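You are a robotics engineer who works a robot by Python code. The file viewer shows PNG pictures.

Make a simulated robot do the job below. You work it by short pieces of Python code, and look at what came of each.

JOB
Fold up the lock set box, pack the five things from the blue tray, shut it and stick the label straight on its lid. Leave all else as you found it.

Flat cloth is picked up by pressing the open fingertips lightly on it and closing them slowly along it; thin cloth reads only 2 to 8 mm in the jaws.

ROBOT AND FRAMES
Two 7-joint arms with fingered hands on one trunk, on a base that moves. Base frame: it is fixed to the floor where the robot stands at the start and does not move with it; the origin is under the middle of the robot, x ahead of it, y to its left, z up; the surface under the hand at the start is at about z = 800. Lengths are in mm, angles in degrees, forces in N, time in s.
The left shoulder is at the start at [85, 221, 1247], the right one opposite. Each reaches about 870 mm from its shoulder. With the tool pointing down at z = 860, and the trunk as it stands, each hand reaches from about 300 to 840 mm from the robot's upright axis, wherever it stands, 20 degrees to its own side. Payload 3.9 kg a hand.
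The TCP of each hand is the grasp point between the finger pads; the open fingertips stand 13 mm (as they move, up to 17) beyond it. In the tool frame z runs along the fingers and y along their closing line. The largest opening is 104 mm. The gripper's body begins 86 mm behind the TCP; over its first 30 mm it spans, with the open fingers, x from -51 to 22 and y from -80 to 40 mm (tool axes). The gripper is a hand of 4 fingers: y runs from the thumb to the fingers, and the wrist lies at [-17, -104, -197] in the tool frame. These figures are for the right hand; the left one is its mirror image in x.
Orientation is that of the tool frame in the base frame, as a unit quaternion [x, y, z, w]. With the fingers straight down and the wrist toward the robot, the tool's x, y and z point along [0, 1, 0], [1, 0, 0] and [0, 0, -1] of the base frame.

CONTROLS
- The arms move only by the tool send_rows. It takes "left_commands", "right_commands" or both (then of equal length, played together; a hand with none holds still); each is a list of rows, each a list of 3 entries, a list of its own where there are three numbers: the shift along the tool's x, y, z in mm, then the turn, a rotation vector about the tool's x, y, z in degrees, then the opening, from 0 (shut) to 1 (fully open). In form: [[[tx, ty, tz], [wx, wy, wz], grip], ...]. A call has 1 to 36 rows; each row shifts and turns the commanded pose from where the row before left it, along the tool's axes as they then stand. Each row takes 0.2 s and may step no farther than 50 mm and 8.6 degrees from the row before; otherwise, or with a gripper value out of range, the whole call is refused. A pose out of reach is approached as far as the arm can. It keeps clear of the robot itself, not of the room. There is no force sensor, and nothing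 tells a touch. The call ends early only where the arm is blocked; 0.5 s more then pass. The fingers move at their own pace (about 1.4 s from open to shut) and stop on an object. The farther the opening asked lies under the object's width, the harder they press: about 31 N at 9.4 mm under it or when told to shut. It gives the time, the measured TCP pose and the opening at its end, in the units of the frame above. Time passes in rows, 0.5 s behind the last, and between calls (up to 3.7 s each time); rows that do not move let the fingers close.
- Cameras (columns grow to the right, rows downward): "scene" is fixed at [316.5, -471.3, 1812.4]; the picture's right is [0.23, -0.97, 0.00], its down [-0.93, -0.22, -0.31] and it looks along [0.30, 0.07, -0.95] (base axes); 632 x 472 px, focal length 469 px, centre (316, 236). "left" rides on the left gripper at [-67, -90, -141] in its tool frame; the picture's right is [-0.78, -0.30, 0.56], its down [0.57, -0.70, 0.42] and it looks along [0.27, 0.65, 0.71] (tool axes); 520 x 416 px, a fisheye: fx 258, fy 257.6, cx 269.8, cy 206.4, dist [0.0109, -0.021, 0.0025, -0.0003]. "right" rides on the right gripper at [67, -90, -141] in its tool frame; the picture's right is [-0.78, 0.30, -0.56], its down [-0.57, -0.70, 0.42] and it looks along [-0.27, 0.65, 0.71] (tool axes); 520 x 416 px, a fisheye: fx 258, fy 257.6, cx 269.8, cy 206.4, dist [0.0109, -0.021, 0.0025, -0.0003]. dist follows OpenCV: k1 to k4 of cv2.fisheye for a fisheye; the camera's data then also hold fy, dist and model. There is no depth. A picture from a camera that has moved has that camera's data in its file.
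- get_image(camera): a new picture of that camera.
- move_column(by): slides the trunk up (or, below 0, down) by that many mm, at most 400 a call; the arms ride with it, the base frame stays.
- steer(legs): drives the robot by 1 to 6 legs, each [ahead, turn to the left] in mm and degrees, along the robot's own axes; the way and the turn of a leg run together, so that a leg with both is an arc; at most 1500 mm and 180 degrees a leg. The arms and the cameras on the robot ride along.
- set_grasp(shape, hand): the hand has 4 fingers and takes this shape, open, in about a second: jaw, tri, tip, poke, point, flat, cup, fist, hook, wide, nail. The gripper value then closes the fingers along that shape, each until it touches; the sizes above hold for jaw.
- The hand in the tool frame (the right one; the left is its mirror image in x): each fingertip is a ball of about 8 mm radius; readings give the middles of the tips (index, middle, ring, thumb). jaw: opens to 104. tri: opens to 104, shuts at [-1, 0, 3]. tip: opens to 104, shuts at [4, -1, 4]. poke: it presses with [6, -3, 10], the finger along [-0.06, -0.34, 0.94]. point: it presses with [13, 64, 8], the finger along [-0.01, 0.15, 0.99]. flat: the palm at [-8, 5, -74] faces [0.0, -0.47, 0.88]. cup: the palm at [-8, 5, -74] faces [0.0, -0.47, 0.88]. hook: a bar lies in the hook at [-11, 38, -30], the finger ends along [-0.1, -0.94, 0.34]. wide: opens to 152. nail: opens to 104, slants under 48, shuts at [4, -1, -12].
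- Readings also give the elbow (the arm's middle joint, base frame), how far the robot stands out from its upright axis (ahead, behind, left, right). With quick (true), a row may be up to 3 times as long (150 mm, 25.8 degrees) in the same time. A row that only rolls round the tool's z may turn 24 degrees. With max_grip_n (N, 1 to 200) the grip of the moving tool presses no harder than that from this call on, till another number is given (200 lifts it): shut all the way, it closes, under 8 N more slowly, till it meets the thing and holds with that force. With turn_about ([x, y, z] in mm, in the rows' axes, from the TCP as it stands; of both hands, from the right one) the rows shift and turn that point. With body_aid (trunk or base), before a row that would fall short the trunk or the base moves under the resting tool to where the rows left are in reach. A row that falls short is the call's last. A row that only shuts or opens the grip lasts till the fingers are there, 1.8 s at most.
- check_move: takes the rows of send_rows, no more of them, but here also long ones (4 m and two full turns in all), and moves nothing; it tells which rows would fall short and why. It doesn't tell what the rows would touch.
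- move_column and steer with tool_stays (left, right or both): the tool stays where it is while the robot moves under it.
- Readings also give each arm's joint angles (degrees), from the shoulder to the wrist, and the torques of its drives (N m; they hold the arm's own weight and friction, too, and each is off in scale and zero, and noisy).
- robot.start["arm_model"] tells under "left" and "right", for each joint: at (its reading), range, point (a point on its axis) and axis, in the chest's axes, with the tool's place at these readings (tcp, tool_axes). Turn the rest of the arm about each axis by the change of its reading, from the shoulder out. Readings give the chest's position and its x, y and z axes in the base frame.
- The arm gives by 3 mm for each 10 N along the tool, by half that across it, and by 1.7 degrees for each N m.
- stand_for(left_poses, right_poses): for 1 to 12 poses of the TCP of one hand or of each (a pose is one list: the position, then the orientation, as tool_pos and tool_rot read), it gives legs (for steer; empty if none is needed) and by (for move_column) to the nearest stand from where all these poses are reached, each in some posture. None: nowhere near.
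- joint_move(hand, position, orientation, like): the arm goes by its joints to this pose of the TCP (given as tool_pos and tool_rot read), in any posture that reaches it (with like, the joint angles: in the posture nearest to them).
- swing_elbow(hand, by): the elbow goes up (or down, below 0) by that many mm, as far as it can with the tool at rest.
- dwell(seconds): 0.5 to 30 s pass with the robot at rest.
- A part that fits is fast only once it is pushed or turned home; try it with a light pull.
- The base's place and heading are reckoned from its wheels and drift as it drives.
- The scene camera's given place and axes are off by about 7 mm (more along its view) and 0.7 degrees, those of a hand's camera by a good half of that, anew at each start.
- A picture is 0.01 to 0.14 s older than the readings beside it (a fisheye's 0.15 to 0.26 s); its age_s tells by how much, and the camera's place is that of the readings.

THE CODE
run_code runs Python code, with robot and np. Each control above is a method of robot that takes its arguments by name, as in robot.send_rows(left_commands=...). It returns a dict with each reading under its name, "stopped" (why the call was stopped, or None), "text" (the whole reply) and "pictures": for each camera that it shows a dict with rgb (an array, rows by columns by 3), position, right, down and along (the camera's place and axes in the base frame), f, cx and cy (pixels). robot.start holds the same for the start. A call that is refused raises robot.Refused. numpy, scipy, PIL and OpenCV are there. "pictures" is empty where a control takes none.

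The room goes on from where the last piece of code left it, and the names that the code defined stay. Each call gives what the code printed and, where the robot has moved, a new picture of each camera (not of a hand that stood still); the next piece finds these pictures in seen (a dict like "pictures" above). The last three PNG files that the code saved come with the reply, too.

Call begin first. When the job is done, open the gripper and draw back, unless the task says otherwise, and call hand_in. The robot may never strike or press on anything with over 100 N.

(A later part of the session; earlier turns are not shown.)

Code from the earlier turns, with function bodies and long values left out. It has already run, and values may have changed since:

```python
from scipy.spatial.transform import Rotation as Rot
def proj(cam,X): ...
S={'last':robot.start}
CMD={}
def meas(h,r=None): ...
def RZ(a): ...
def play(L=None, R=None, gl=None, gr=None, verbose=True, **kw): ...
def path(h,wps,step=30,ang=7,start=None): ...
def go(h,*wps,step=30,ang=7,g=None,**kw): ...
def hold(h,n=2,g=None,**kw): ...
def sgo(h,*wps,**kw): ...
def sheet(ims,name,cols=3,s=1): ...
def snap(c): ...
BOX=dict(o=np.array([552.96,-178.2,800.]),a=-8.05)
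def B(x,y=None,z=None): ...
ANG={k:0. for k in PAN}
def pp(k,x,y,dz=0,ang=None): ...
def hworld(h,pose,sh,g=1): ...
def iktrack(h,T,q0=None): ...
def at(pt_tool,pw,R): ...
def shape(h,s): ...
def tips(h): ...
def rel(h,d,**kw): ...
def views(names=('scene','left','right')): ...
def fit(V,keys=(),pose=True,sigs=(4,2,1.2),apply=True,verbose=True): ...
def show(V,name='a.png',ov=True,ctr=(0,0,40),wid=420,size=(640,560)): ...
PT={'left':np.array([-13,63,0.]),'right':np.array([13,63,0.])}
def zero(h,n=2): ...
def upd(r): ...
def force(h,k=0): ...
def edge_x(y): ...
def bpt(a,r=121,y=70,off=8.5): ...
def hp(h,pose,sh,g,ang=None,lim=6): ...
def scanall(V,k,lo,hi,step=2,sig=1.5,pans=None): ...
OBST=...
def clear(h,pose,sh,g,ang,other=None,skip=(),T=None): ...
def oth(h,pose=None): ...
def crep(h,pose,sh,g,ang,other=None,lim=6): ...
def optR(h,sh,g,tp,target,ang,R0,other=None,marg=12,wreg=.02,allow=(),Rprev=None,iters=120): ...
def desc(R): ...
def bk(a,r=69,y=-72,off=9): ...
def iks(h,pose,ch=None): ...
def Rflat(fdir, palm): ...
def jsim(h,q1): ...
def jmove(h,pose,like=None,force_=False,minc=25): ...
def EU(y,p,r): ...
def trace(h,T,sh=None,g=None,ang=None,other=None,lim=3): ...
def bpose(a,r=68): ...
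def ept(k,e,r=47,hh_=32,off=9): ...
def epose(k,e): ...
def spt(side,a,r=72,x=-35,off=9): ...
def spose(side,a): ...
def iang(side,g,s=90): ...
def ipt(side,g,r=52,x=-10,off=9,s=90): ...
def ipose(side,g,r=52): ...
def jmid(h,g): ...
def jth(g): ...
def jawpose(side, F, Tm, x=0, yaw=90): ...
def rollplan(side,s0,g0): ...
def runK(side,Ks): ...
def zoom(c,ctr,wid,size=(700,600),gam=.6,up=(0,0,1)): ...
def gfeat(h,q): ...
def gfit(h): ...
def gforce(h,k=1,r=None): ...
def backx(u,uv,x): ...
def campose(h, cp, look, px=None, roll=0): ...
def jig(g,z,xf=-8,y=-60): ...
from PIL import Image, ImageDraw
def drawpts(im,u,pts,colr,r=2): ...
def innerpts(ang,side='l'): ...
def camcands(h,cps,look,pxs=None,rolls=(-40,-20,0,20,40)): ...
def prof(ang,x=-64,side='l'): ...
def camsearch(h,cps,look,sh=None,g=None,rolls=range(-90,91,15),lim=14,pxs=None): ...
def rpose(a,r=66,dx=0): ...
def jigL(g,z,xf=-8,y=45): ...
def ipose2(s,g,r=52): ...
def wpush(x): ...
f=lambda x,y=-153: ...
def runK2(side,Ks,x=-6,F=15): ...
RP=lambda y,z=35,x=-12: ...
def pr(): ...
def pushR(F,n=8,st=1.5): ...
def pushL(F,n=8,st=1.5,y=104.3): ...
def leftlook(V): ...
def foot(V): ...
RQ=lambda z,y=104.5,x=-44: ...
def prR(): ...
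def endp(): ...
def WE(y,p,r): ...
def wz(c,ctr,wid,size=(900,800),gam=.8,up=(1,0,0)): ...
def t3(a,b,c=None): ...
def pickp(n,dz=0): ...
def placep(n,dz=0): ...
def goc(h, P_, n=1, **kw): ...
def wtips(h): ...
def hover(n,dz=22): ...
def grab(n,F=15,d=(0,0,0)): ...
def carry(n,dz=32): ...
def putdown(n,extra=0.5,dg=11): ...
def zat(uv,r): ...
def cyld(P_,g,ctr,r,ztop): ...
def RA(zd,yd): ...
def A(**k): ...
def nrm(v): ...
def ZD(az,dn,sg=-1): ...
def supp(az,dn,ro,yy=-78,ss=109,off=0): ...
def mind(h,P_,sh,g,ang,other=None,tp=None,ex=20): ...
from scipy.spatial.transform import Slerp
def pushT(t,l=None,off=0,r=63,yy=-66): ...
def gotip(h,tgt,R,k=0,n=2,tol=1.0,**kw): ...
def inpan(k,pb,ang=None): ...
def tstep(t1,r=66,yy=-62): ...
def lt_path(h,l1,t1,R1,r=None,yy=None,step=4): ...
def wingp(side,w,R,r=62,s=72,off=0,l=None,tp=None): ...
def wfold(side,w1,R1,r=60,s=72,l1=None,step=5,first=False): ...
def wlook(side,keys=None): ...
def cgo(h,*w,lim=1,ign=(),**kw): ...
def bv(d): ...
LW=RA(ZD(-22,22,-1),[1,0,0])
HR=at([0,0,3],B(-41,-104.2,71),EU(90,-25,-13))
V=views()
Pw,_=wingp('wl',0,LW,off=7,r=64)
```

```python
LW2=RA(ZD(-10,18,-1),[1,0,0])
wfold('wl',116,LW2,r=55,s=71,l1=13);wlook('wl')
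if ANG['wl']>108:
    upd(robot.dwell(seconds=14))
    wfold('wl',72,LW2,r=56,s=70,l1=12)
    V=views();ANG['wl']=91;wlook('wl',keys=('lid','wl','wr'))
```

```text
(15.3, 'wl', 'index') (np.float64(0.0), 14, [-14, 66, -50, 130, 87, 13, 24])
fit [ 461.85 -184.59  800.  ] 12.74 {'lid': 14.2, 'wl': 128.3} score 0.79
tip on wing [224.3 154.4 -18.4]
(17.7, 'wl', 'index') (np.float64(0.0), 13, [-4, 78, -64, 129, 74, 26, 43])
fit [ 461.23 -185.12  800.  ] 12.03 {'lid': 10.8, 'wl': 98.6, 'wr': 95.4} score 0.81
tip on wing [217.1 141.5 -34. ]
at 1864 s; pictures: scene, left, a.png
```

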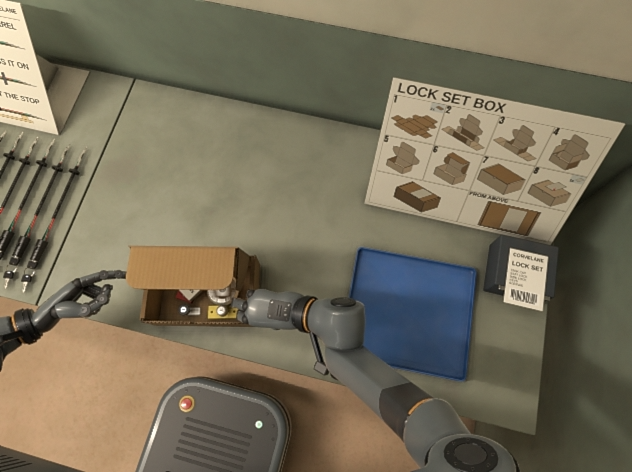

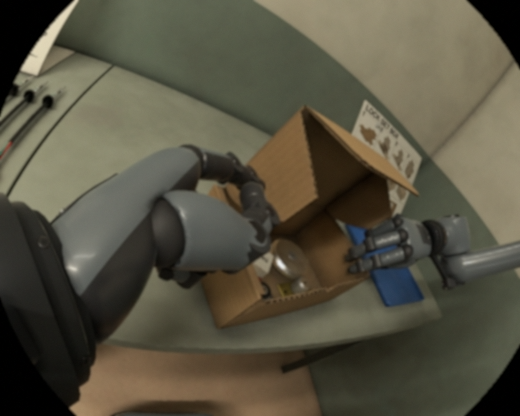

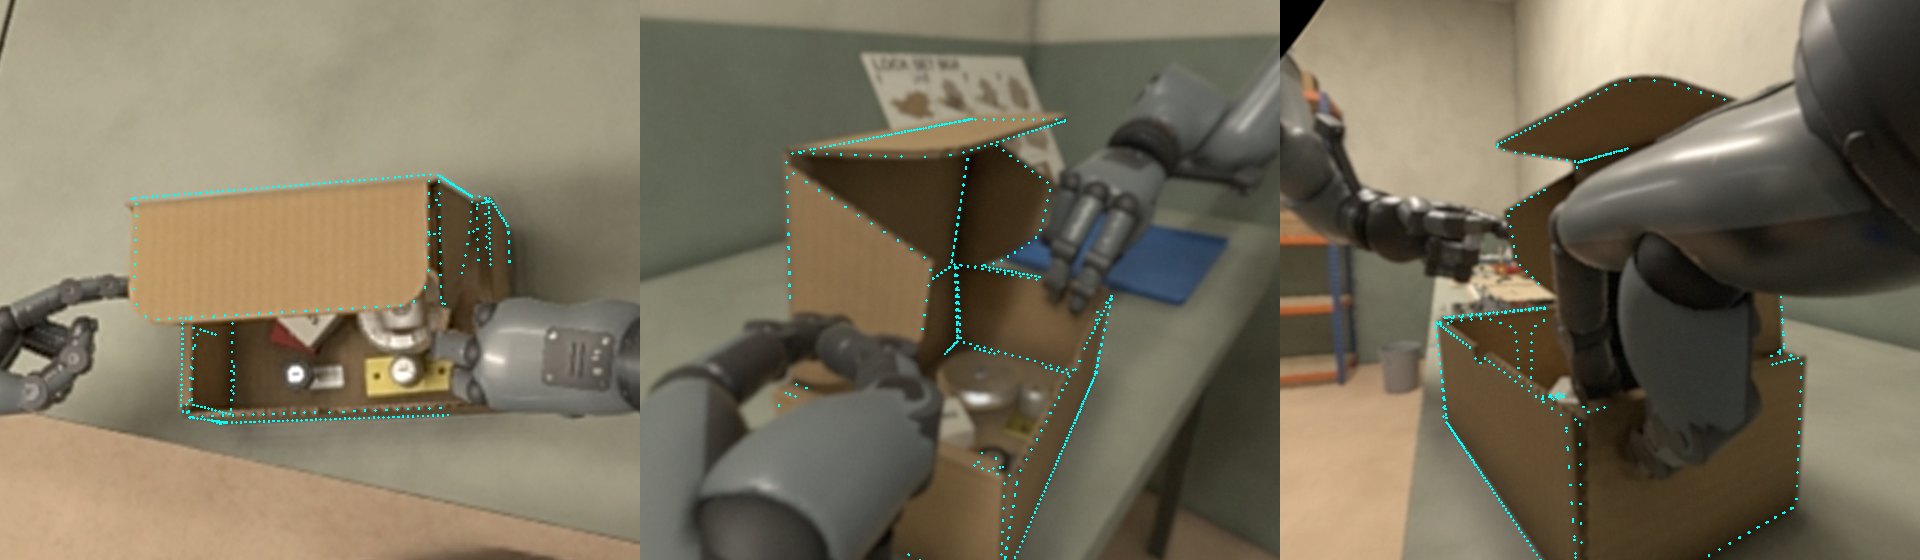

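```python
cgo('left',CMD['left'][0]+bv([-5,70,25]))
rel('right',[0,0,6],verbose=False);hold('right',1,g=.26,max_grip_n=20,verbose=False);hold('right',1,verbose=False)
rel('right',[-5,-5,30],step=10,verbose=False)
cgo('right',CMD['right'][0]+bv([-25,-95,30]))
shape('right','jaw');shape('right','point')
V=views();fit(V,keys=('lid','wr','wl','tuck','f','b'),sigs=(2,1.2));show(V,'a.png',ctr=(10,0,120),wid=420)
def lidp(l,R,s=108,yy=15,off=0,t=None,h='left'):
    a=A(lid=l)
    if t is not None: a['tuck']=t
    return at(PT[h],B(pp('lid',149+s,yy,-9.3-off,a)),R),a
def tuckp(l,t,R,r=52,yy=-20,off=0,h='right'):
    a=A(lid=l,tuck=t);return at(PT[h],B(pp('tuck',278+r,yy,-9.3-off,a)),R),a
for yw in (-50,-70,-90):
  for pt in (-15,5):
    for rl in (-30,-15,0):
        R=EU(yw,pt,rl);row=[mind('left',lidp(l,R)[0],'point',1,A(lid=l),None,PT['left'])[0] for l in (11,25,48,62,91)]
        s=[iks('left',lidp(l,R)[0]) for l in (11,62,91)]
        print('L',yw,pt,rl,row,[x[0][0] if x else None for x in s])
oL=hworld('left',lidp(55,EU(-75,-5,-15))[0],'point',1)[:2]
for az in (15,35,55):
  for dn in (15,35):
    for ro in (-20,10):
        R=RA(ZD(az,dn,1),[1,-.3,0.5])*Rot.from_euler('z',-ro,degrees=True);row=[]
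        for l,t in ((48,78),(48,106),(62,106)):
            P_,a=tuckp(l,t,R);row.append(mind('right',P_,'point',1,a,oL,PT['right'])[0])
        s=[iks('right',tuckp(l,t,R)[0]) for l,t in ((48,78),(62,106))]
        print('R',az,dn,ro,row,[x[0][0] if x else None for x in s],(P_[0]+R.apply([-17,-104,-197])).round())
```

```text
fit [ 462.78 -186.12  800.  ] 10.39 {'lid': 11.6, 'wr': 96.2, 'wl': 99.9, 'tuck': 75.2, 'f': 89.3, 'b': 88.5} score 0.83
L -50 -15 -30 [-10.2, -10.7, -10.4, -7.0, -5.3] [31, 27, 36]
L -50 -15 -15 [-13.9, -10.2, -6.5, -1.1, 8.9] [22, 19, 27]
L -50 -15 0 [-14.5, -10.0, 1.7, 6.0, 14.0] [14, 13, 21]
L -50 5 -30 [-2.9, 1.6, 10.7, 16.2, 14.2] [29, 21, 25]
L -50 5 -15 [-2.0, 4.2, 12.3, 17.9, 20.3] [15, 11, 16]
L -50 5 0 [-3.5, 4.6, 11.7, 17.1, 21.1] [13, 8, 13]
L -70 -15 -30 [-10.5, -11.3, -4.8, -0.5, -5.6] [49, 40, 48]
L -70 -15 -15 [-9.9, -10.9, -8.2, -2.6, 8.5] [38, 30, 36]
L -70 -15 0 [-10.3, -10.2, -6.8, -2.8, 8.4] [28, 21, 28]
L -70 5 -30 [-0.8, 3.7, 12.7, 18.2, 14.4] [36, 35, 40]
L -70 5 -15 [-0.6, 3.7, 11.7, 17.3, 20.3] [26, 20, 18]
L -70 5 0 [-2.1, 3.7, 10.7, 16.0, 21.1] [16, 9, 14]
L -90 -15 -30 [5.8, 7.7, 9.5, 9.7, -4.7] [55, 58, 63]
L -90 -15 -15 [-0.7, 1.9, 5.5, 7.1, 8.6] [56, 45, 50]
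L -90 -15 0 [-7.5, -4.7, 0.2, 3.0, 7.7] [44, 34, 40]
L -90 5 -30 [10.4, 15.9, 20.5, 21.1, 14.6] [49, 46, 49]
L -90 5 -15 [5.4, 11.0, 18.6, 20.5, 20.3] [46, 40, 42]
L -90 5 0 [0.5, 5.8, 14.9, 18.4, 21.1] [40, 24, 19]
R 15 15 -20 [8.3, 9.6, 9.3] [28, 38] [ 223. -405.  909.]
R 15 15 10 [6.3, 0.8, 6.6] [46, 55] [ 265. -428.  835.]
R 15 35 -20 [13.9, 12.3, 10.2] [18, 30] [ 222. -383.  986.]
R 15 35 10 [9.3, 11.1, 9.4] [30, 42] [ 257. -431.  922.]
R 35 15 -20 [11.5, 14.9, 13.3] [25, 32] [ 172. -338.  894.]
R 35 15 10 [9.6, 13.5, 11.4] [40, 51] [ 210. -376.  825.]
R 35 35 -20 [16.4, 16.7, 15.2] [10, 16] [ 177. -330.  962.]
R 35 35 10 [14.9, 15.7, 14.5] [26, 35] [ 207. -389.  904.]
R 55 15 -20 [13.5, 18.4, 15.4] [26, 39] [ 148. -263.  872.]
R 55 15 10 [11.8, 17.3, 13.9] [40, 47] [ 180. -318.  810.]
R 55 35 -20 [17.9, 19.7, 18.7] [12, 23] [ 151. -272.  935.]
R 55 35 10 [16.8, 19.0, 18.3] [21, 32] [ 175. -342.  888.]
at 1872 s; pictures: scene, right, left, a.png
```

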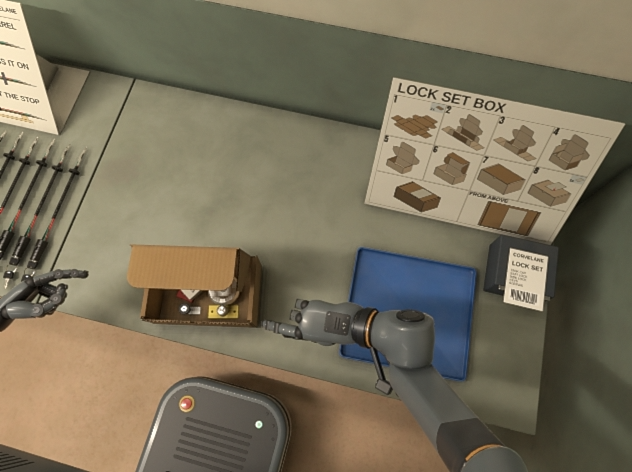

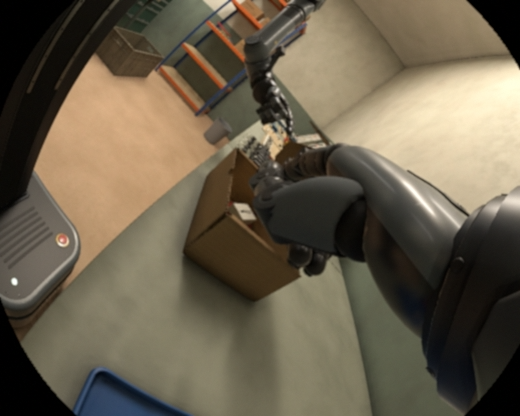

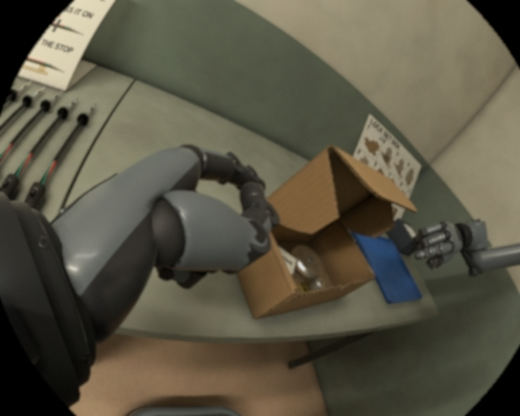

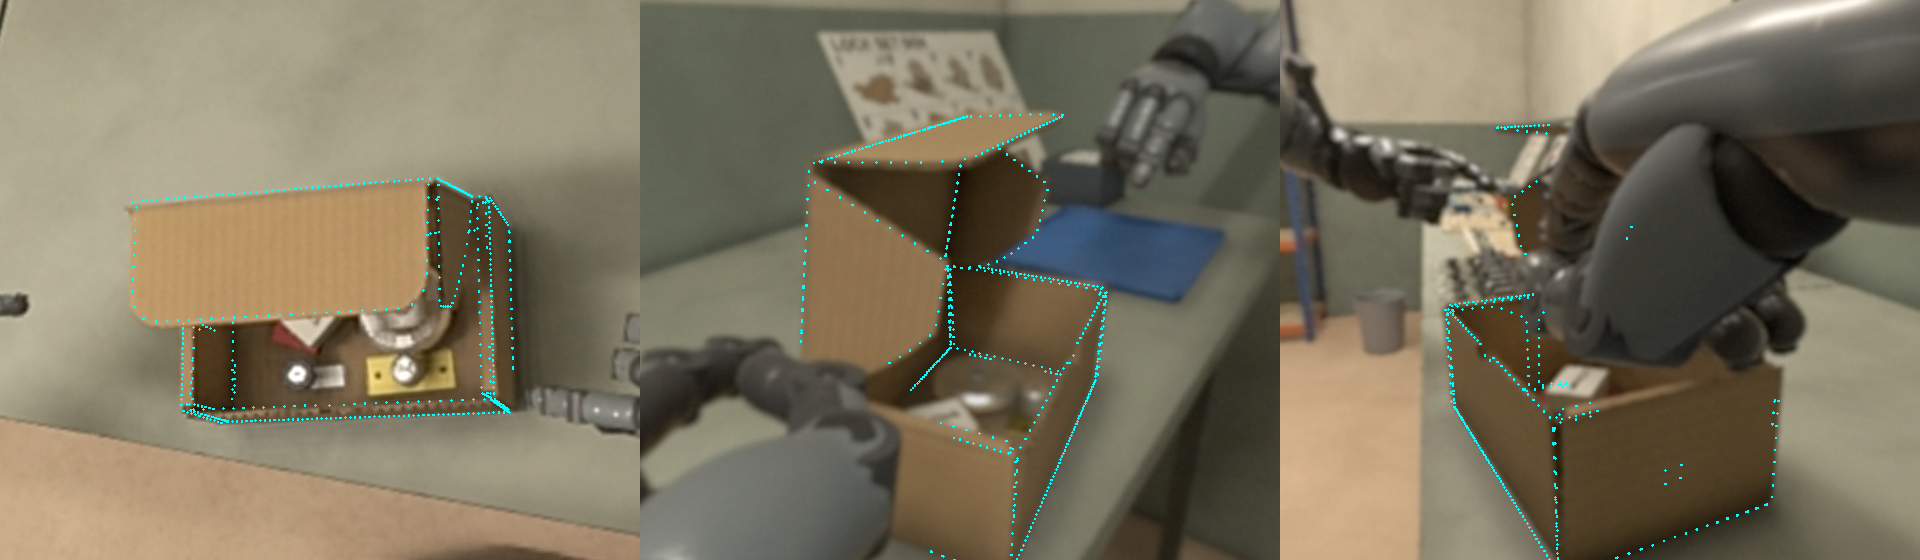

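```python
def wlin(w_,R,off=0,r=62): 
    a=A(wl=w_);return at(PT['right'],B(pp('wl',149+74,96.5+r,9.3+off,a)),R),a
for az in (25,40,55):
  for dn in (15,30):
    for ro in (-20,5):
        R=RA(ZD(az,dn,1),[1,-.3,0.5])*Rot.from_euler('z',-ro,degrees=True)
        row=[mind('right',wlin(w_,R)[0],'point',1,A(wl=w_),oth('right'),PT['right']) for w_ in (103,80)]
        P_=wlin(80,R)[0];s=iks('right',P_)
        print(az,dn,ro,row,s[0][:2] if s else None,(P_[0]+R.apply([-17,-104,-197])).round())
```

```text
25 15 -20 [(13.6, 'wl', 'index'), (13.5, 'f', 'ring')] (33, [-33, 11, -50, 110, 20, 3, 40]) [ 231. -246.  949.]
25 15 5 [(-3.1, 'f', 'ring'), (-5.6, 'f', 'ring')] (46, [-13, 24, -60, 98, 29, 28, 29]) [ 262. -271.  887.]
25 30 -20 [(12.0, 'wl', 'index'), (16.2, 'wl', 'index')] (38, [-28, 17, -51, 106, -69, -10, 128]) [ 233. -238. 1003.]
25 30 5 [(10.2, 'f', 'ring'), (9.4, 'f', 'ring')] (39, [-26, 18, -50, 105, -7, 8, 48]) [ 259. -278.  947.]
40 15 -20 [(9.7, 'wl', 'index'), (10.2, 'f', 'ring')] (32, [-4, 27, -72, 112, 97, 47, -17]) [ 200. -192.  936.]
40 15 5 [(-7.1, 'f', 'ring'), (-9.9, 'f', 'ring')] (44, [2, 28, -78, 100, 72, 50, -9]) [ 228. -227.  878.]
40 30 -20 [(8.3, 'wl', 'index'), (13.6, 'wl', 'index')] (24, [-14, 25, -61, 120, 119, 39, -53]) [ 203. -192.  985.]
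40 30 5 [(6.7, 'f', 'ring'), (7.0, 'f', 'ring')] (34, [-31, 12, -50, 110, 43, 10, -13]) [ 226. -239.  934.]
55 15 -20 [(4.6, 'f', 'ring'), (5.2, 'f', 'ring')] (37, [-9, 14, -73, 101, 85, 59, -18]) [ 185. -137.  919.]
55 15 5 [(-6.7, 'f', 'ring'), (-10.2, 'f', 'ring')] (41, [-2, 18, -76, 92, 70, 61, -19]) [ 209. -181.  865.]
55 30 -20 [(4.4, 'wl', 'index'), (10.1, 'wl', 'index')] (32, [-15, 16, -67, 112, 99, 52, -46]) [ 186. -145.  965.]
55 30 5 [(4.5, 'f', 'ring'), (5.7, 'f', 'ring')] (36, [-17, 21, -63, 108, 77, 38, -43]) [ 205. -200.  920.]
at 1872 s; pictures: none, as the robot has not moved
```

```python
RI=RA(ZD(25,22,1),[1,-.3,0.5])*Rot.from_euler('z',20,degrees=True)
Pin=wlin(100,RI,off=8)[0]
w=[at(PT['right'],B(-85,-150,150),RI),at(PT['right'],B(-65,-20,150),RI),(Pin[0]+bv([-25,-20,3]),RI),Pin]
T=path('right',w);print(trace('right',T),iktrack('right',T)[:3])
cgo('right',*w)
print(gotip('right',pp('wl',149+74,96.5+62,17,A(wl=100)),RI))
V=views();fit(V,keys=('wl','wr','lid'),sigs=(2,1.2));print(inpan('wl',tips('right')[0]));show(V,'a.png',ctr=(0,50,130),wid=330)
```

```text
{} (np.float64(0.0), 10, [9, 45, -72, 124, 124, 37, -25])
[-1.3  1.1  0.9]
fit [ 462.43 -186.38  800.  ] 10.37 {'wl': 103.0, 'wr': 94.0, 'lid': 11.5} score 0.81
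[224.  159.8  12.3]
at 1880 s; pictures: scene, right, a.png
```

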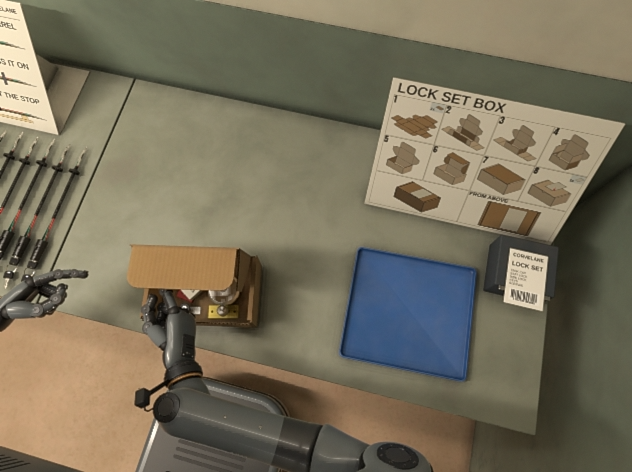

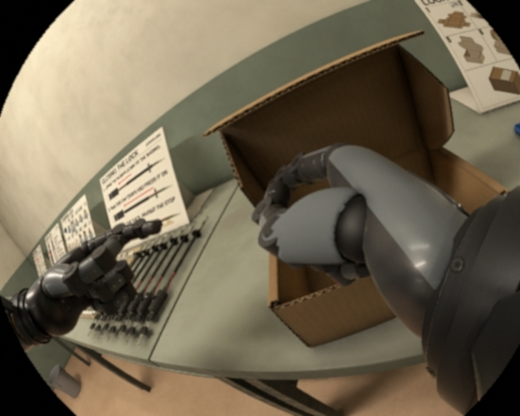

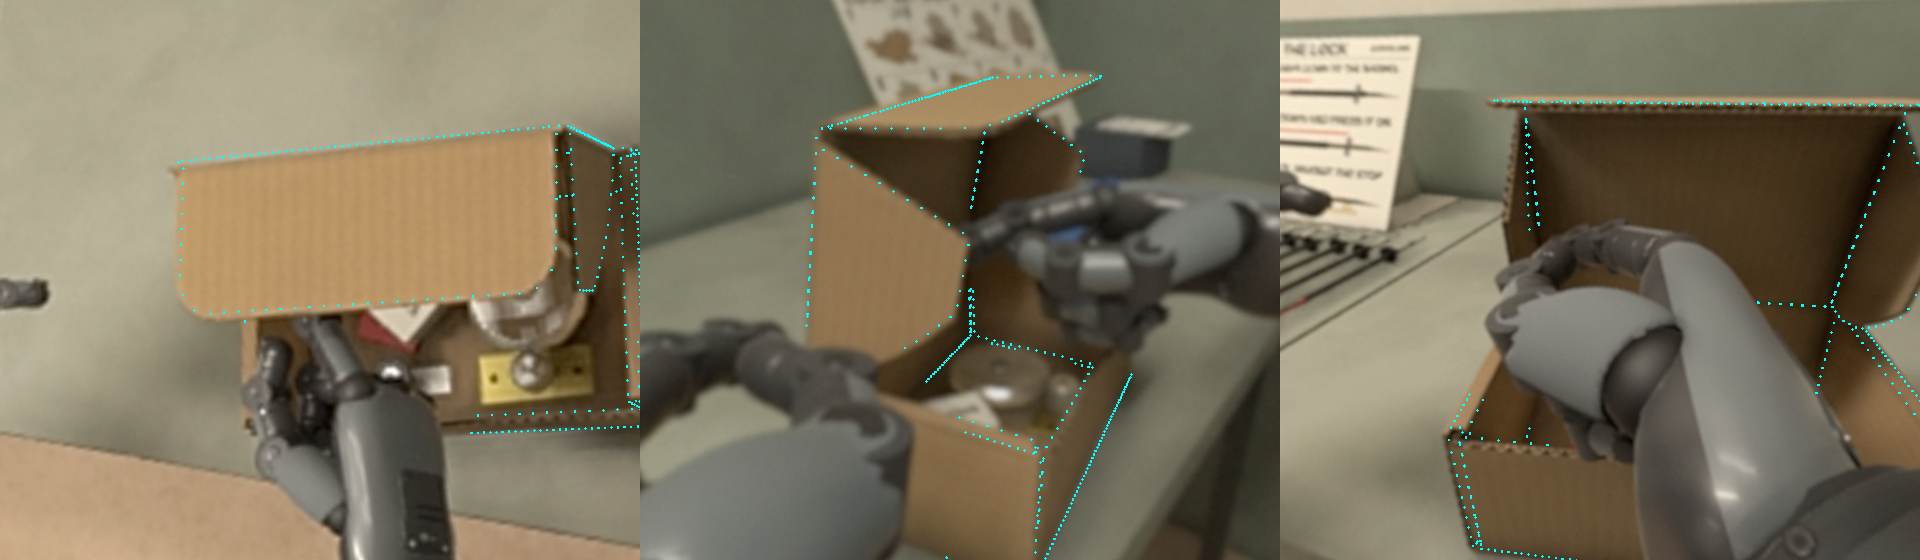

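```python
ims=[]
for side,sg in (('wl',1),('wr',-1)):
    im=zoom(V[2],(10,sg*95,150),150,size=(800,800),gam=.55);u=S['z'];I=Image.fromarray(im);dr=ImageDraw.Draw(I)
    for w_,cl in ((85,(255,0,0)),(90,(255,255,0)),(95,(0,255,0)),(100,(0,255,255))):
        a=A(**{side:w_});pts=[pp(side,x,sg*y,0,a) for x,y in ((271,96.5),(246,171),(206,171),(187,157))]
        for p_ in pts:
            q=np.array(proj(u,B(p_))).ravel();dr.ellipse([q[0]-3,q[1]-3,q[0]+3,q[1]+3],fill=cl)
    for p_ in (pp('tuck',278,sg*92),pp('tuck',340,sg*91),pp('lid',149,sg*96.5)):
        q=np.array(proj(u,B(p_))).ravel();dr.ellipse([q[0]-3,q[1]-3,q[0]+3,q[1]+3],fill=(255,0,255))
    ims.append(I)
sheet(ims,'a.png',2)
```

```text
at 1880 s; pictures: a.png
```

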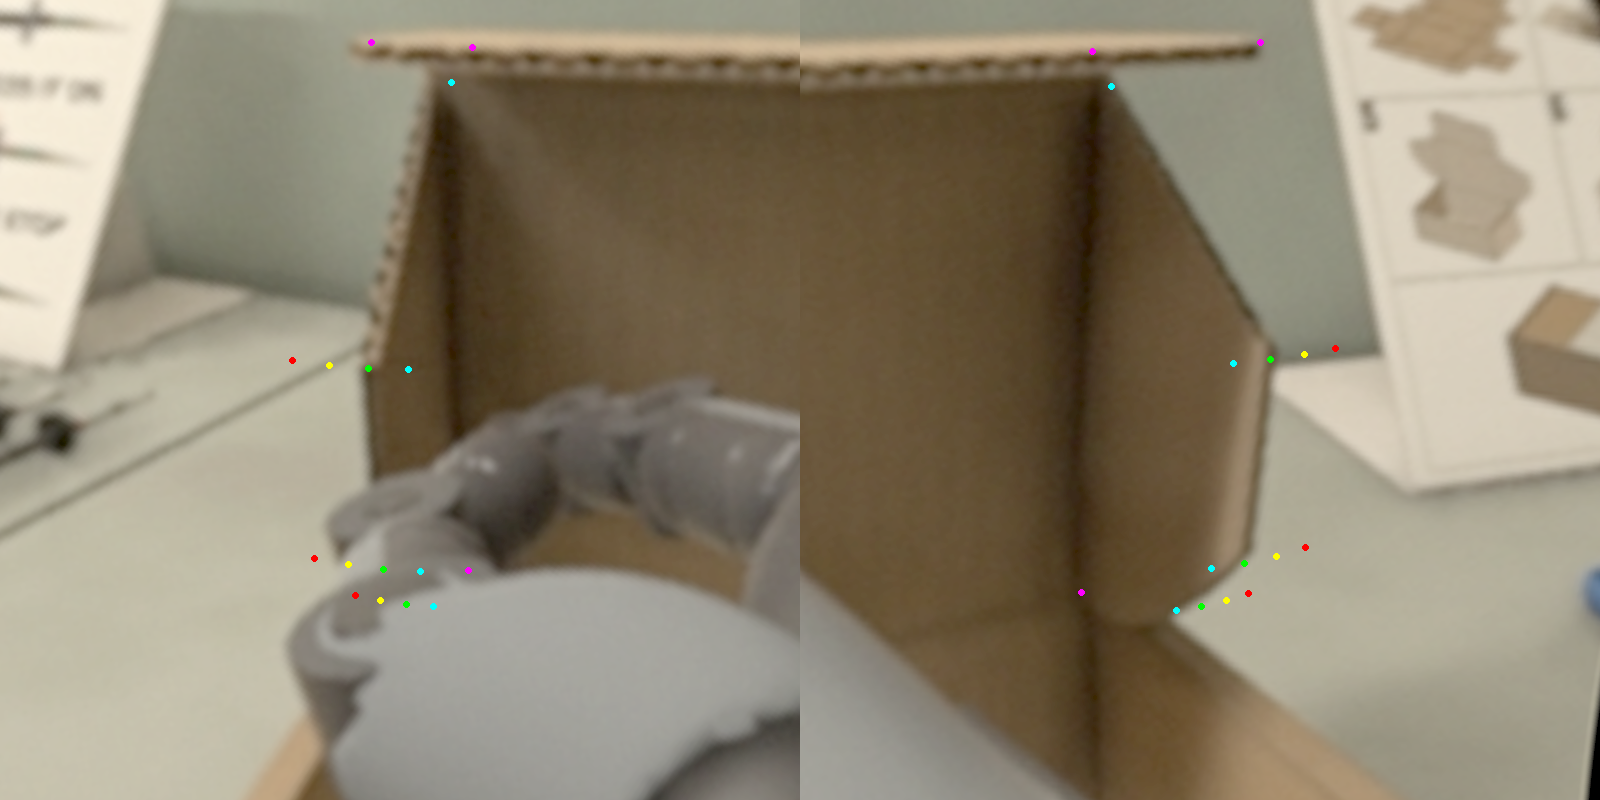

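```python
ANG.update(wl=97,wr=95)
def wl_look():
    c=snap('right');ims=[]
    im=zoom(c,(10,95,150),150,size=(800,800),gam=.55);u=S['z'];I=Image.fromarray(im);dr=ImageDraw.Draw(I)
    for w_,cl in ((80,(255,0,255)),(85,(255,0,0)),(90,(255,255,0)),(95,(0,255,0)),(100,(0,255,255))):
        a=A(wl=w_)
        for p_ in [pp('wl',x,y,0,a) for x,y in ((271,96.5),(246,171),(206,171))]:
            q=np.array(proj(u,B(p_))).ravel();dr.ellipse([q[0]-3,q[1]-3,q[0]+3,q[1]+3],fill=cl)
    return I
c0=CMD['right']
d=pp('wl',149+74,96.5+62,9.3,A(wl=81))-tips('right')[0];print(d)
rel('right',d,step=6,verbose=False);I1=wl_look();print(inpan('wl',tips('right')[0],A(wl=81)))
go('right',c0,step=8,verbose=False);hold('right',1,verbose=False);I2=wl_look();sheet([I1,I2],'a.png',2)
```

```text
[-3.56 26.75 -1.62]
[222.2 158.7  11.3]
at 1883 s; pictures: scene, a.png
```

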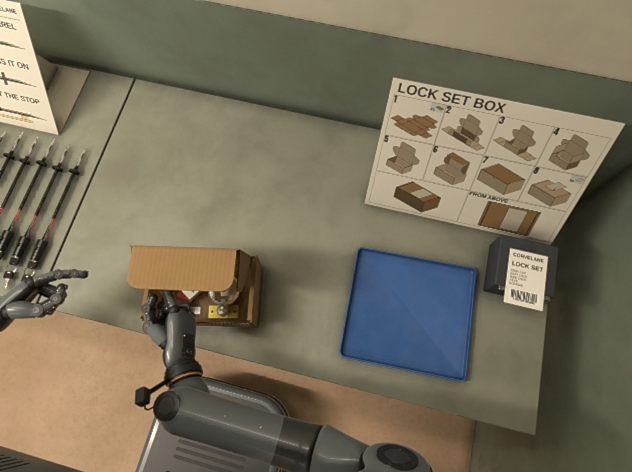

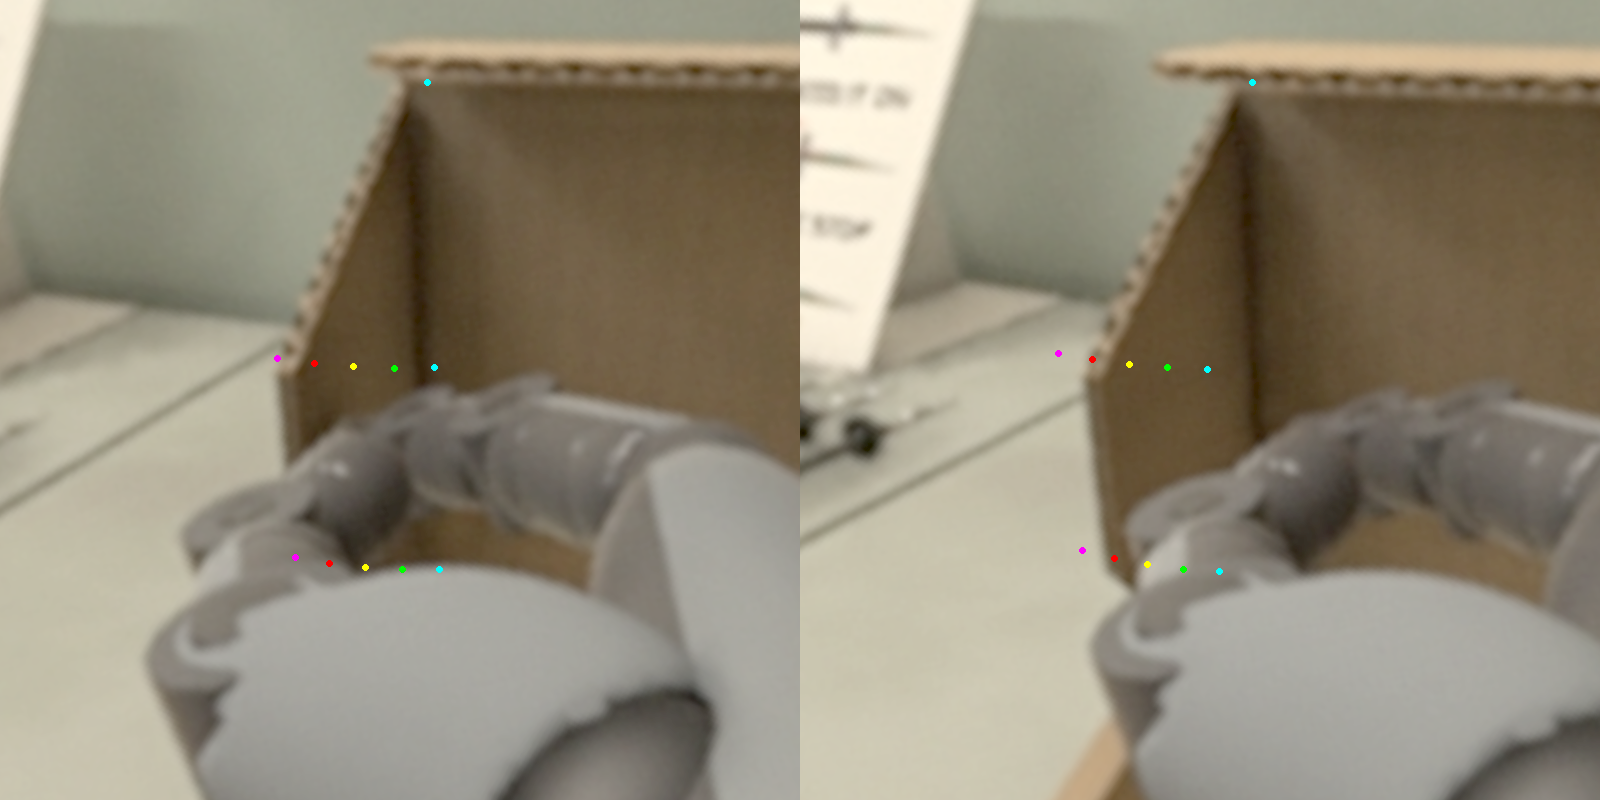

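```python
ANG['wl']=87.5
rel('right',[-6,-14,0],verbose=False)
Rl=CMD['left'][1]
print(gotip('left',pp('wl',149+72,96.5+57,-9.3-10),Rl,step=15))
for w_ in (90,93):
    d=pp('wl',149+72,96.5+57,-9.3,A(wl=w_))-tips('left')[0];rel('left',d,step=4,verbose=False);hold('left',1,verbose=False)
    print(inpan('wl',tips('left')[0],A(wl=w_)))
I1=wl_look();rel('left',[0,20,0],step=8,verbose=False);hold('left',1,verbose=False);I2=wl_look();sheet([I1,I2],'a.png',2)
```

```text
[0.4 1.1 0.2]
[221.  151.2 -10.2]
[220.6 154.3  -7.8]
at 1891 s; pictures: scene, right, left, a.png
```

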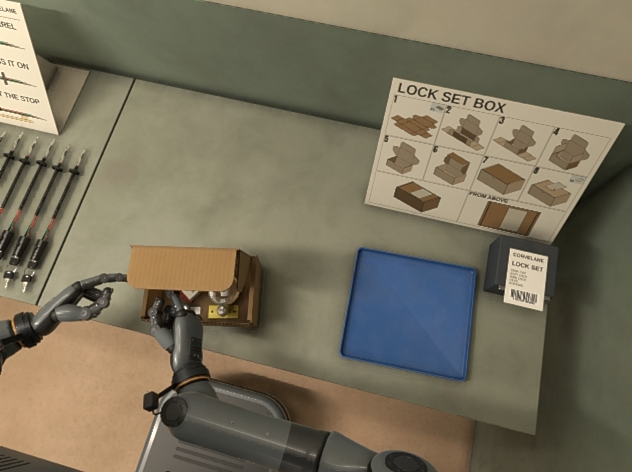

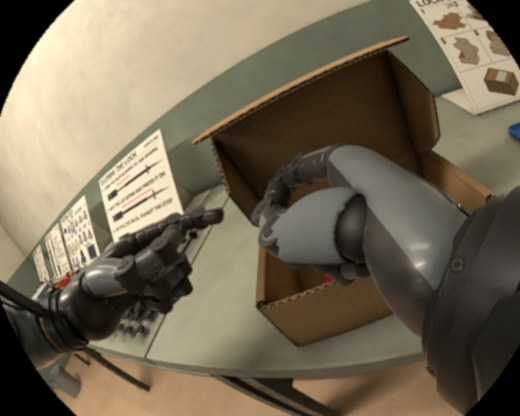

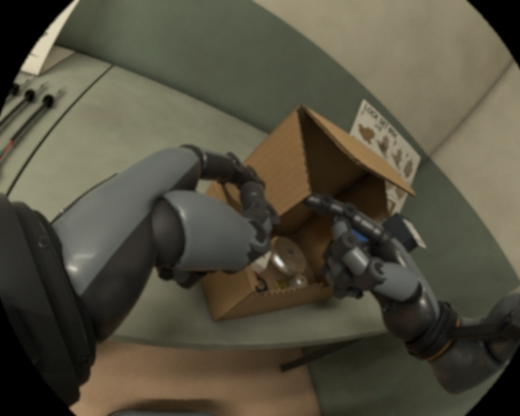

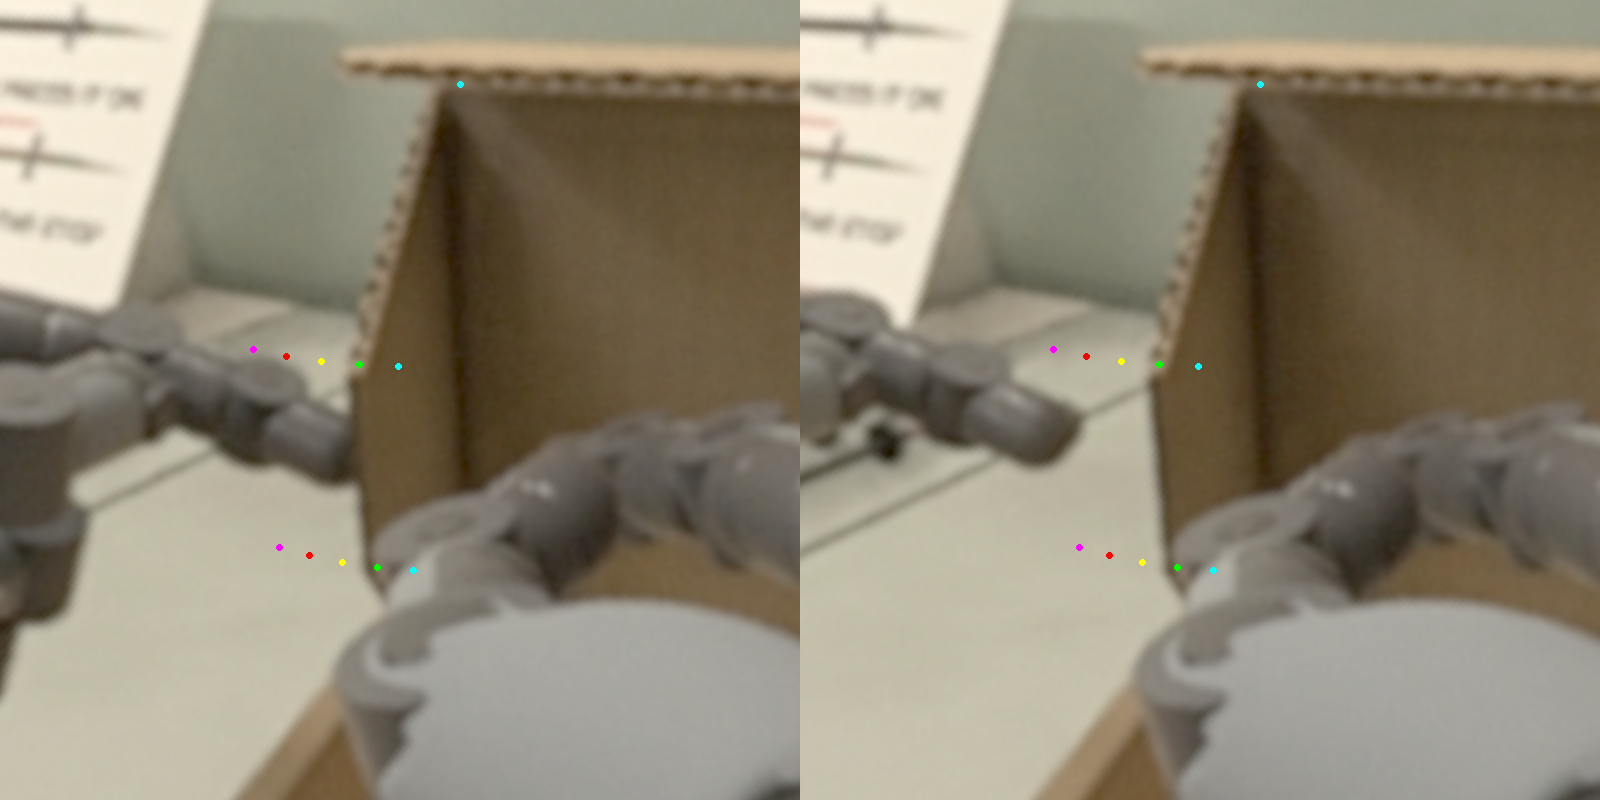

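```python
ANG.update(wl=95,wr=95,tuck=77,lid=12,f=87)
RT=RA(ZD(30,28,1),[1,-.3,0.5])*Rot.from_euler('z',5,degrees=True)
cgo('right',at(PT['right'],B(-65,-10,150),RI),at(PT['right'],B(-110,-90,160),RT),at(PT['right'],B(-125,-110,165),RT))
RLd=EU(-90,5,-25)
P0=lidp(12,RLd,off=8,yy=10)[0]
w=[CMD['left'][0]+bv([0,50,50]),at(PT['left'],B(60,170,260),RLd),(P0[0]+bv([12,20,50]),RLd),P0]
T=path('left',w);print(trace('left',T),iktrack('left',T)[:3])
cgo('left',*w)
print(gotip('left',pp('lid',149+108,10,-16),RLd))
V=views();fit(V,keys=('lid','tuck','f'),sigs=(2,1.2));print(inpan('lid',tips('left')[0]));show(V,'a.png',ctr=(0,0,100),wid=380)
```

```text
{} (np.float64(0.0), 8, [62, 56, -84, 79, -50, 60, 126])
[ 0.  -1.1 -1.1]
fit [ 461.68 -183.82  800.  ] 11.55 {'lid': 13.1, 'tuck': 75.7, 'f': 84.8} score 0.82
[255.5   4.9 -18.1]
at 1901 s; pictures: scene, right, left, a.png
```

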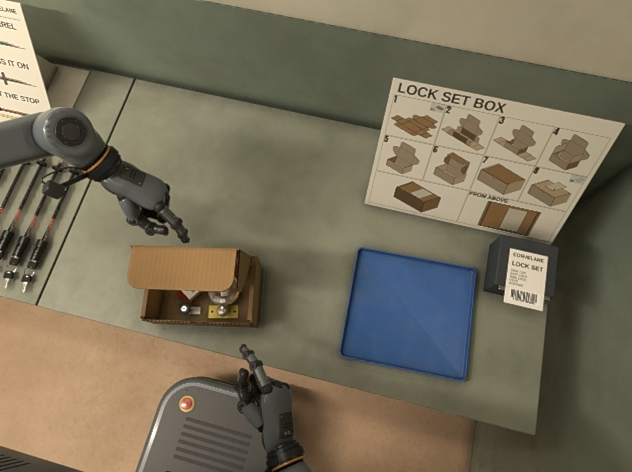

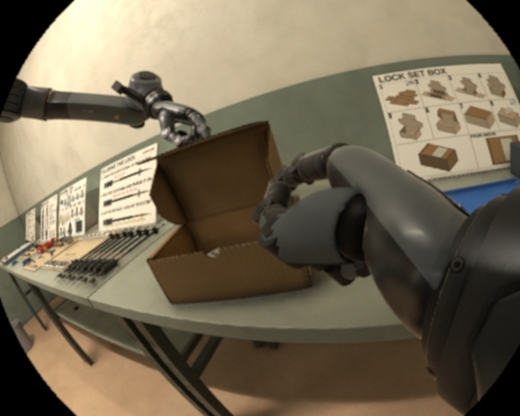

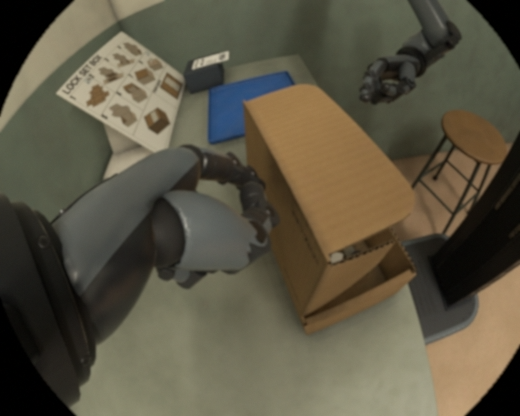

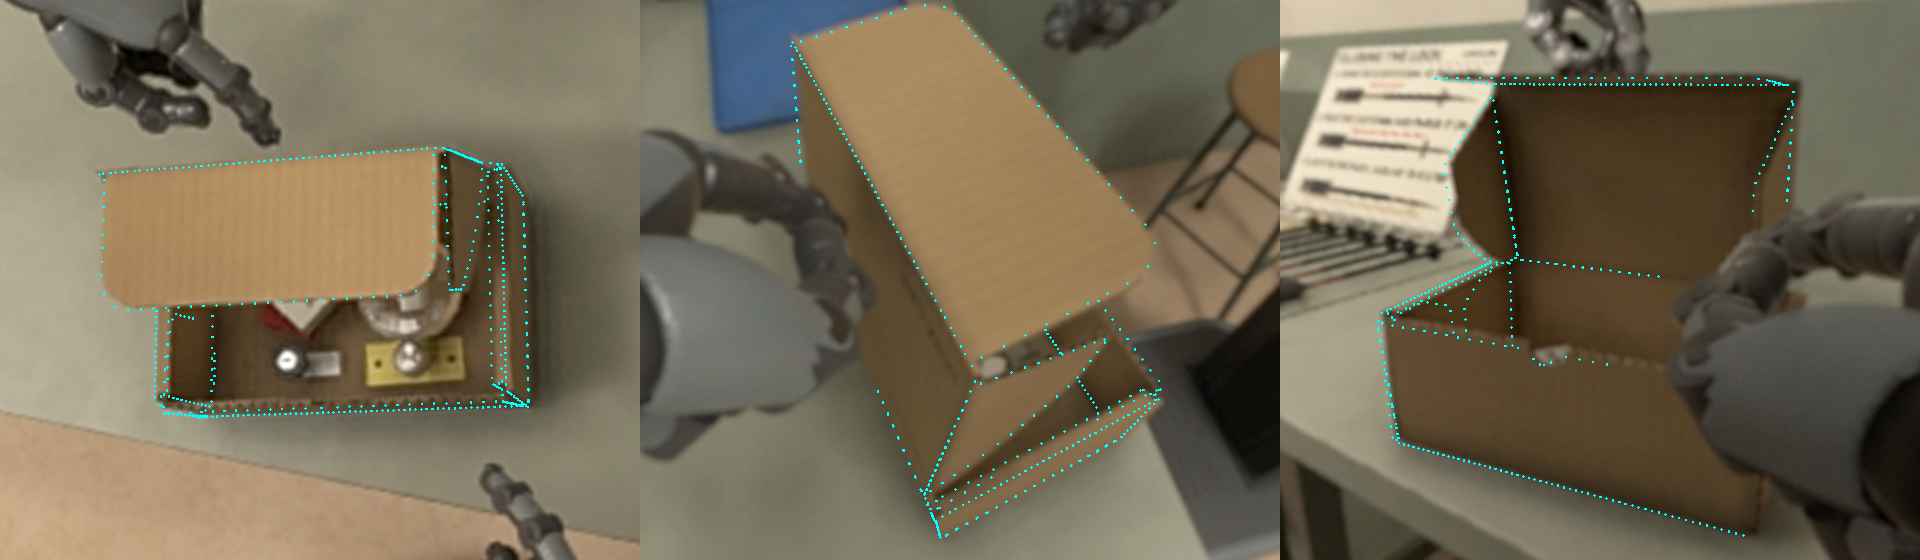

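```python
def lidgo(l1,R1=None,s=None,yy=None,step=3,h='left',play_=True):
    off=CMD[h][0]-meas(h)[0];tp=np.array(S['last'][h+'_fingertips'][0]);l0=ANG['lid'];q0=inpan('lid',tips(h)[0]);q1=np.array([q0[0] if s is None else 149+s,q0[1] if yy is None else yy,-9.3])
    n=max(2,int(abs(l1-l0)/step));sl=Slerp([0,1],Rot.concatenate([CMD[h][1],R1 or CMD[h][1]]));T=[]
    for i in range(1,n+1):
        f_=i/n;g_=min(1,i/min(3,n));q=q0*(1-f_)+q1*f_;q[2]=q0[2]*(1-g_)+q1[2]*g_
        P_=at(tp,B(pp('lid',*q,A(lid=l0+(l1-l0)*f_))),sl(f_));T.append((P_[0]+off,P_[1]))
    if not play_: return T
    ik_=iktrack(h,T);print(ik_[:3],mind(h,T[-1],'point',1,A(lid=l1),oth(h),PT[h]))
    play(**{'L' if h=='left' else 'R':path(h,T)},verbose=False);ANG['lid']=l1
def llook(keys=('lid','tuck'),ctr=(-10,0,90),wid=340):
    V=views();fit(V,keys=keys,sigs=(2.5,1.5,1.2));print('L on lid',inpan('lid',tips('left')[0]),'R on tuck',inpan('tuck',tips('right')[0]));show(V,'a.png',ctr=ctr,wid=wid);S['V']=V
lidgo(48,EU(-90,5,-18),s=104);llook()
```

```text
(np.float64(0.0), 39, [62, 64, -89, 98, -60, 44, 133]) (20.9, 'lid', 'index')
fit [ 454.99 -186.39  800.  ] 13.32 {'lid': 43.8, 'tuck': 74.8} score 0.74
L on lid [251.5   6.4  -6.7] R on tuck [ 380.7 -106.2  -28.6]
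at 1903 s; pictures: scene, left, a.png
```

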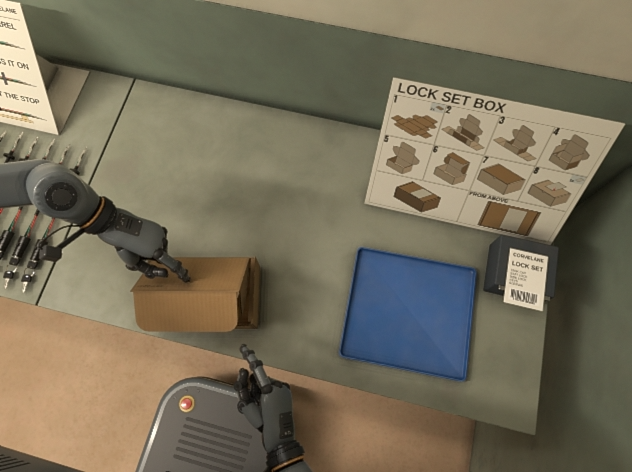

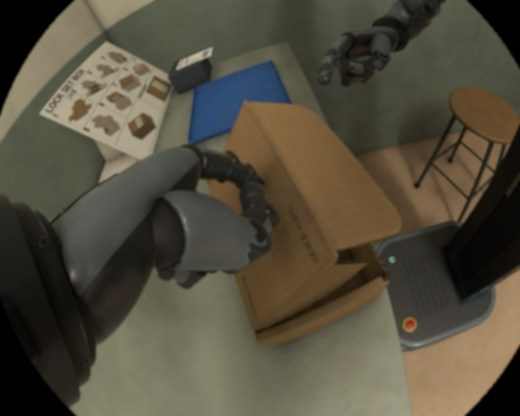

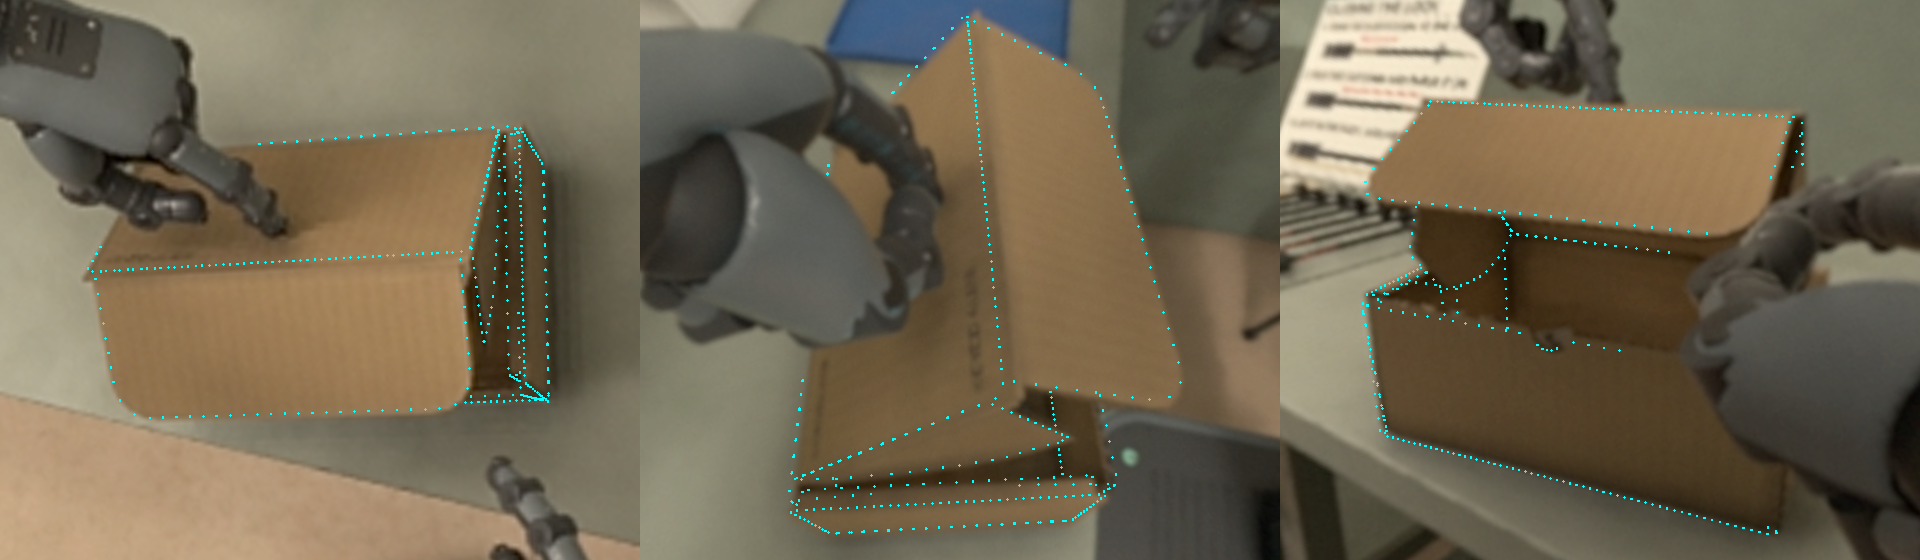

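```python
P0=tuckp(ANG['lid'],ANG['tuck'],RT,off=10,r=54,yy=-12)[0]
cgo('right',(P0[0]+bv([-15,-25,12]),RT),P0)
print(gotip('right',pp('tuck',278+54,-12,-16),RT))
def both(l1,t1,r=None,step=4):
    h='right';off=CMD[h][0]-meas(h)[0];tp=np.array(S['last'][h+'_fingertips'][0]);l0,t0=ANG['lid'],ANG['tuck'];q0=inpan('tuck',tips(h)[0]);q1=np.array([q0[0] if r is None else 278+r,q0[1],-9.3])
    n=max(2,int(max(abs(t1-t0),2*abs(l1-l0))/step));R_=[];L_=[]
    offL=CMD['left'][0]-meas('left')[0];tl=np.array(S['last']['left_fingertips'][0]);ql=inpan('lid',tips('left')[0])
    for i in range(1,n+1):
        f_=i/n;g_=min(1,i/min(3,n));a=A(lid=l0+(l1-l0)*f_,tuck=t0+(t1-t0)*f_);q=q0*(1-f_)+q1*f_;q[2]=q0[2]*(1-g_)+q1[2]*g_
        P_=at(tp,B(pp('tuck',*q,a)),CMD[h][1]);R_.append((P_[0]+off,P_[1]))
        P_=at(tl,B(pp('lid',*ql,a)),CMD['left'][1]);L_.append((P_[0]+offL,P_[1]))
    print(iktrack('right',R_)[:3],mind('right',R_[-1],'point',1,a,hworld('left',L_[-1],'point',1)[:2],PT['right']))
    play(L=L_,R=R_,verbose=False);ANG.update(lid=l1,tuck=t1)
both(47,105,r=52);llook();print('tuck tip',pp('tuck',356,-40).round(1),'wall top',pp('f',-148.5,-40).round(1))
```

```text
[-1.6  0.1  0.5]
(np.float64(0.0), 12, [11, 60, -88, 125, 94, 48, -10]) (18.4, 'tuck', 'index')
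fit [ 454.41 -184.88  800.  ] 13.5 {'lid': 48.9, 'tuck': 103.2} score 0.76
L on lid [248.3   6.2 -11.1] R on tuck [330.5 -13.9  -9.9]
tuck tip [-64.5 -40.  103.6] wall top [-74.  -40.   83.5]
at 1910 s; pictures: scene, right, left, a.png
```

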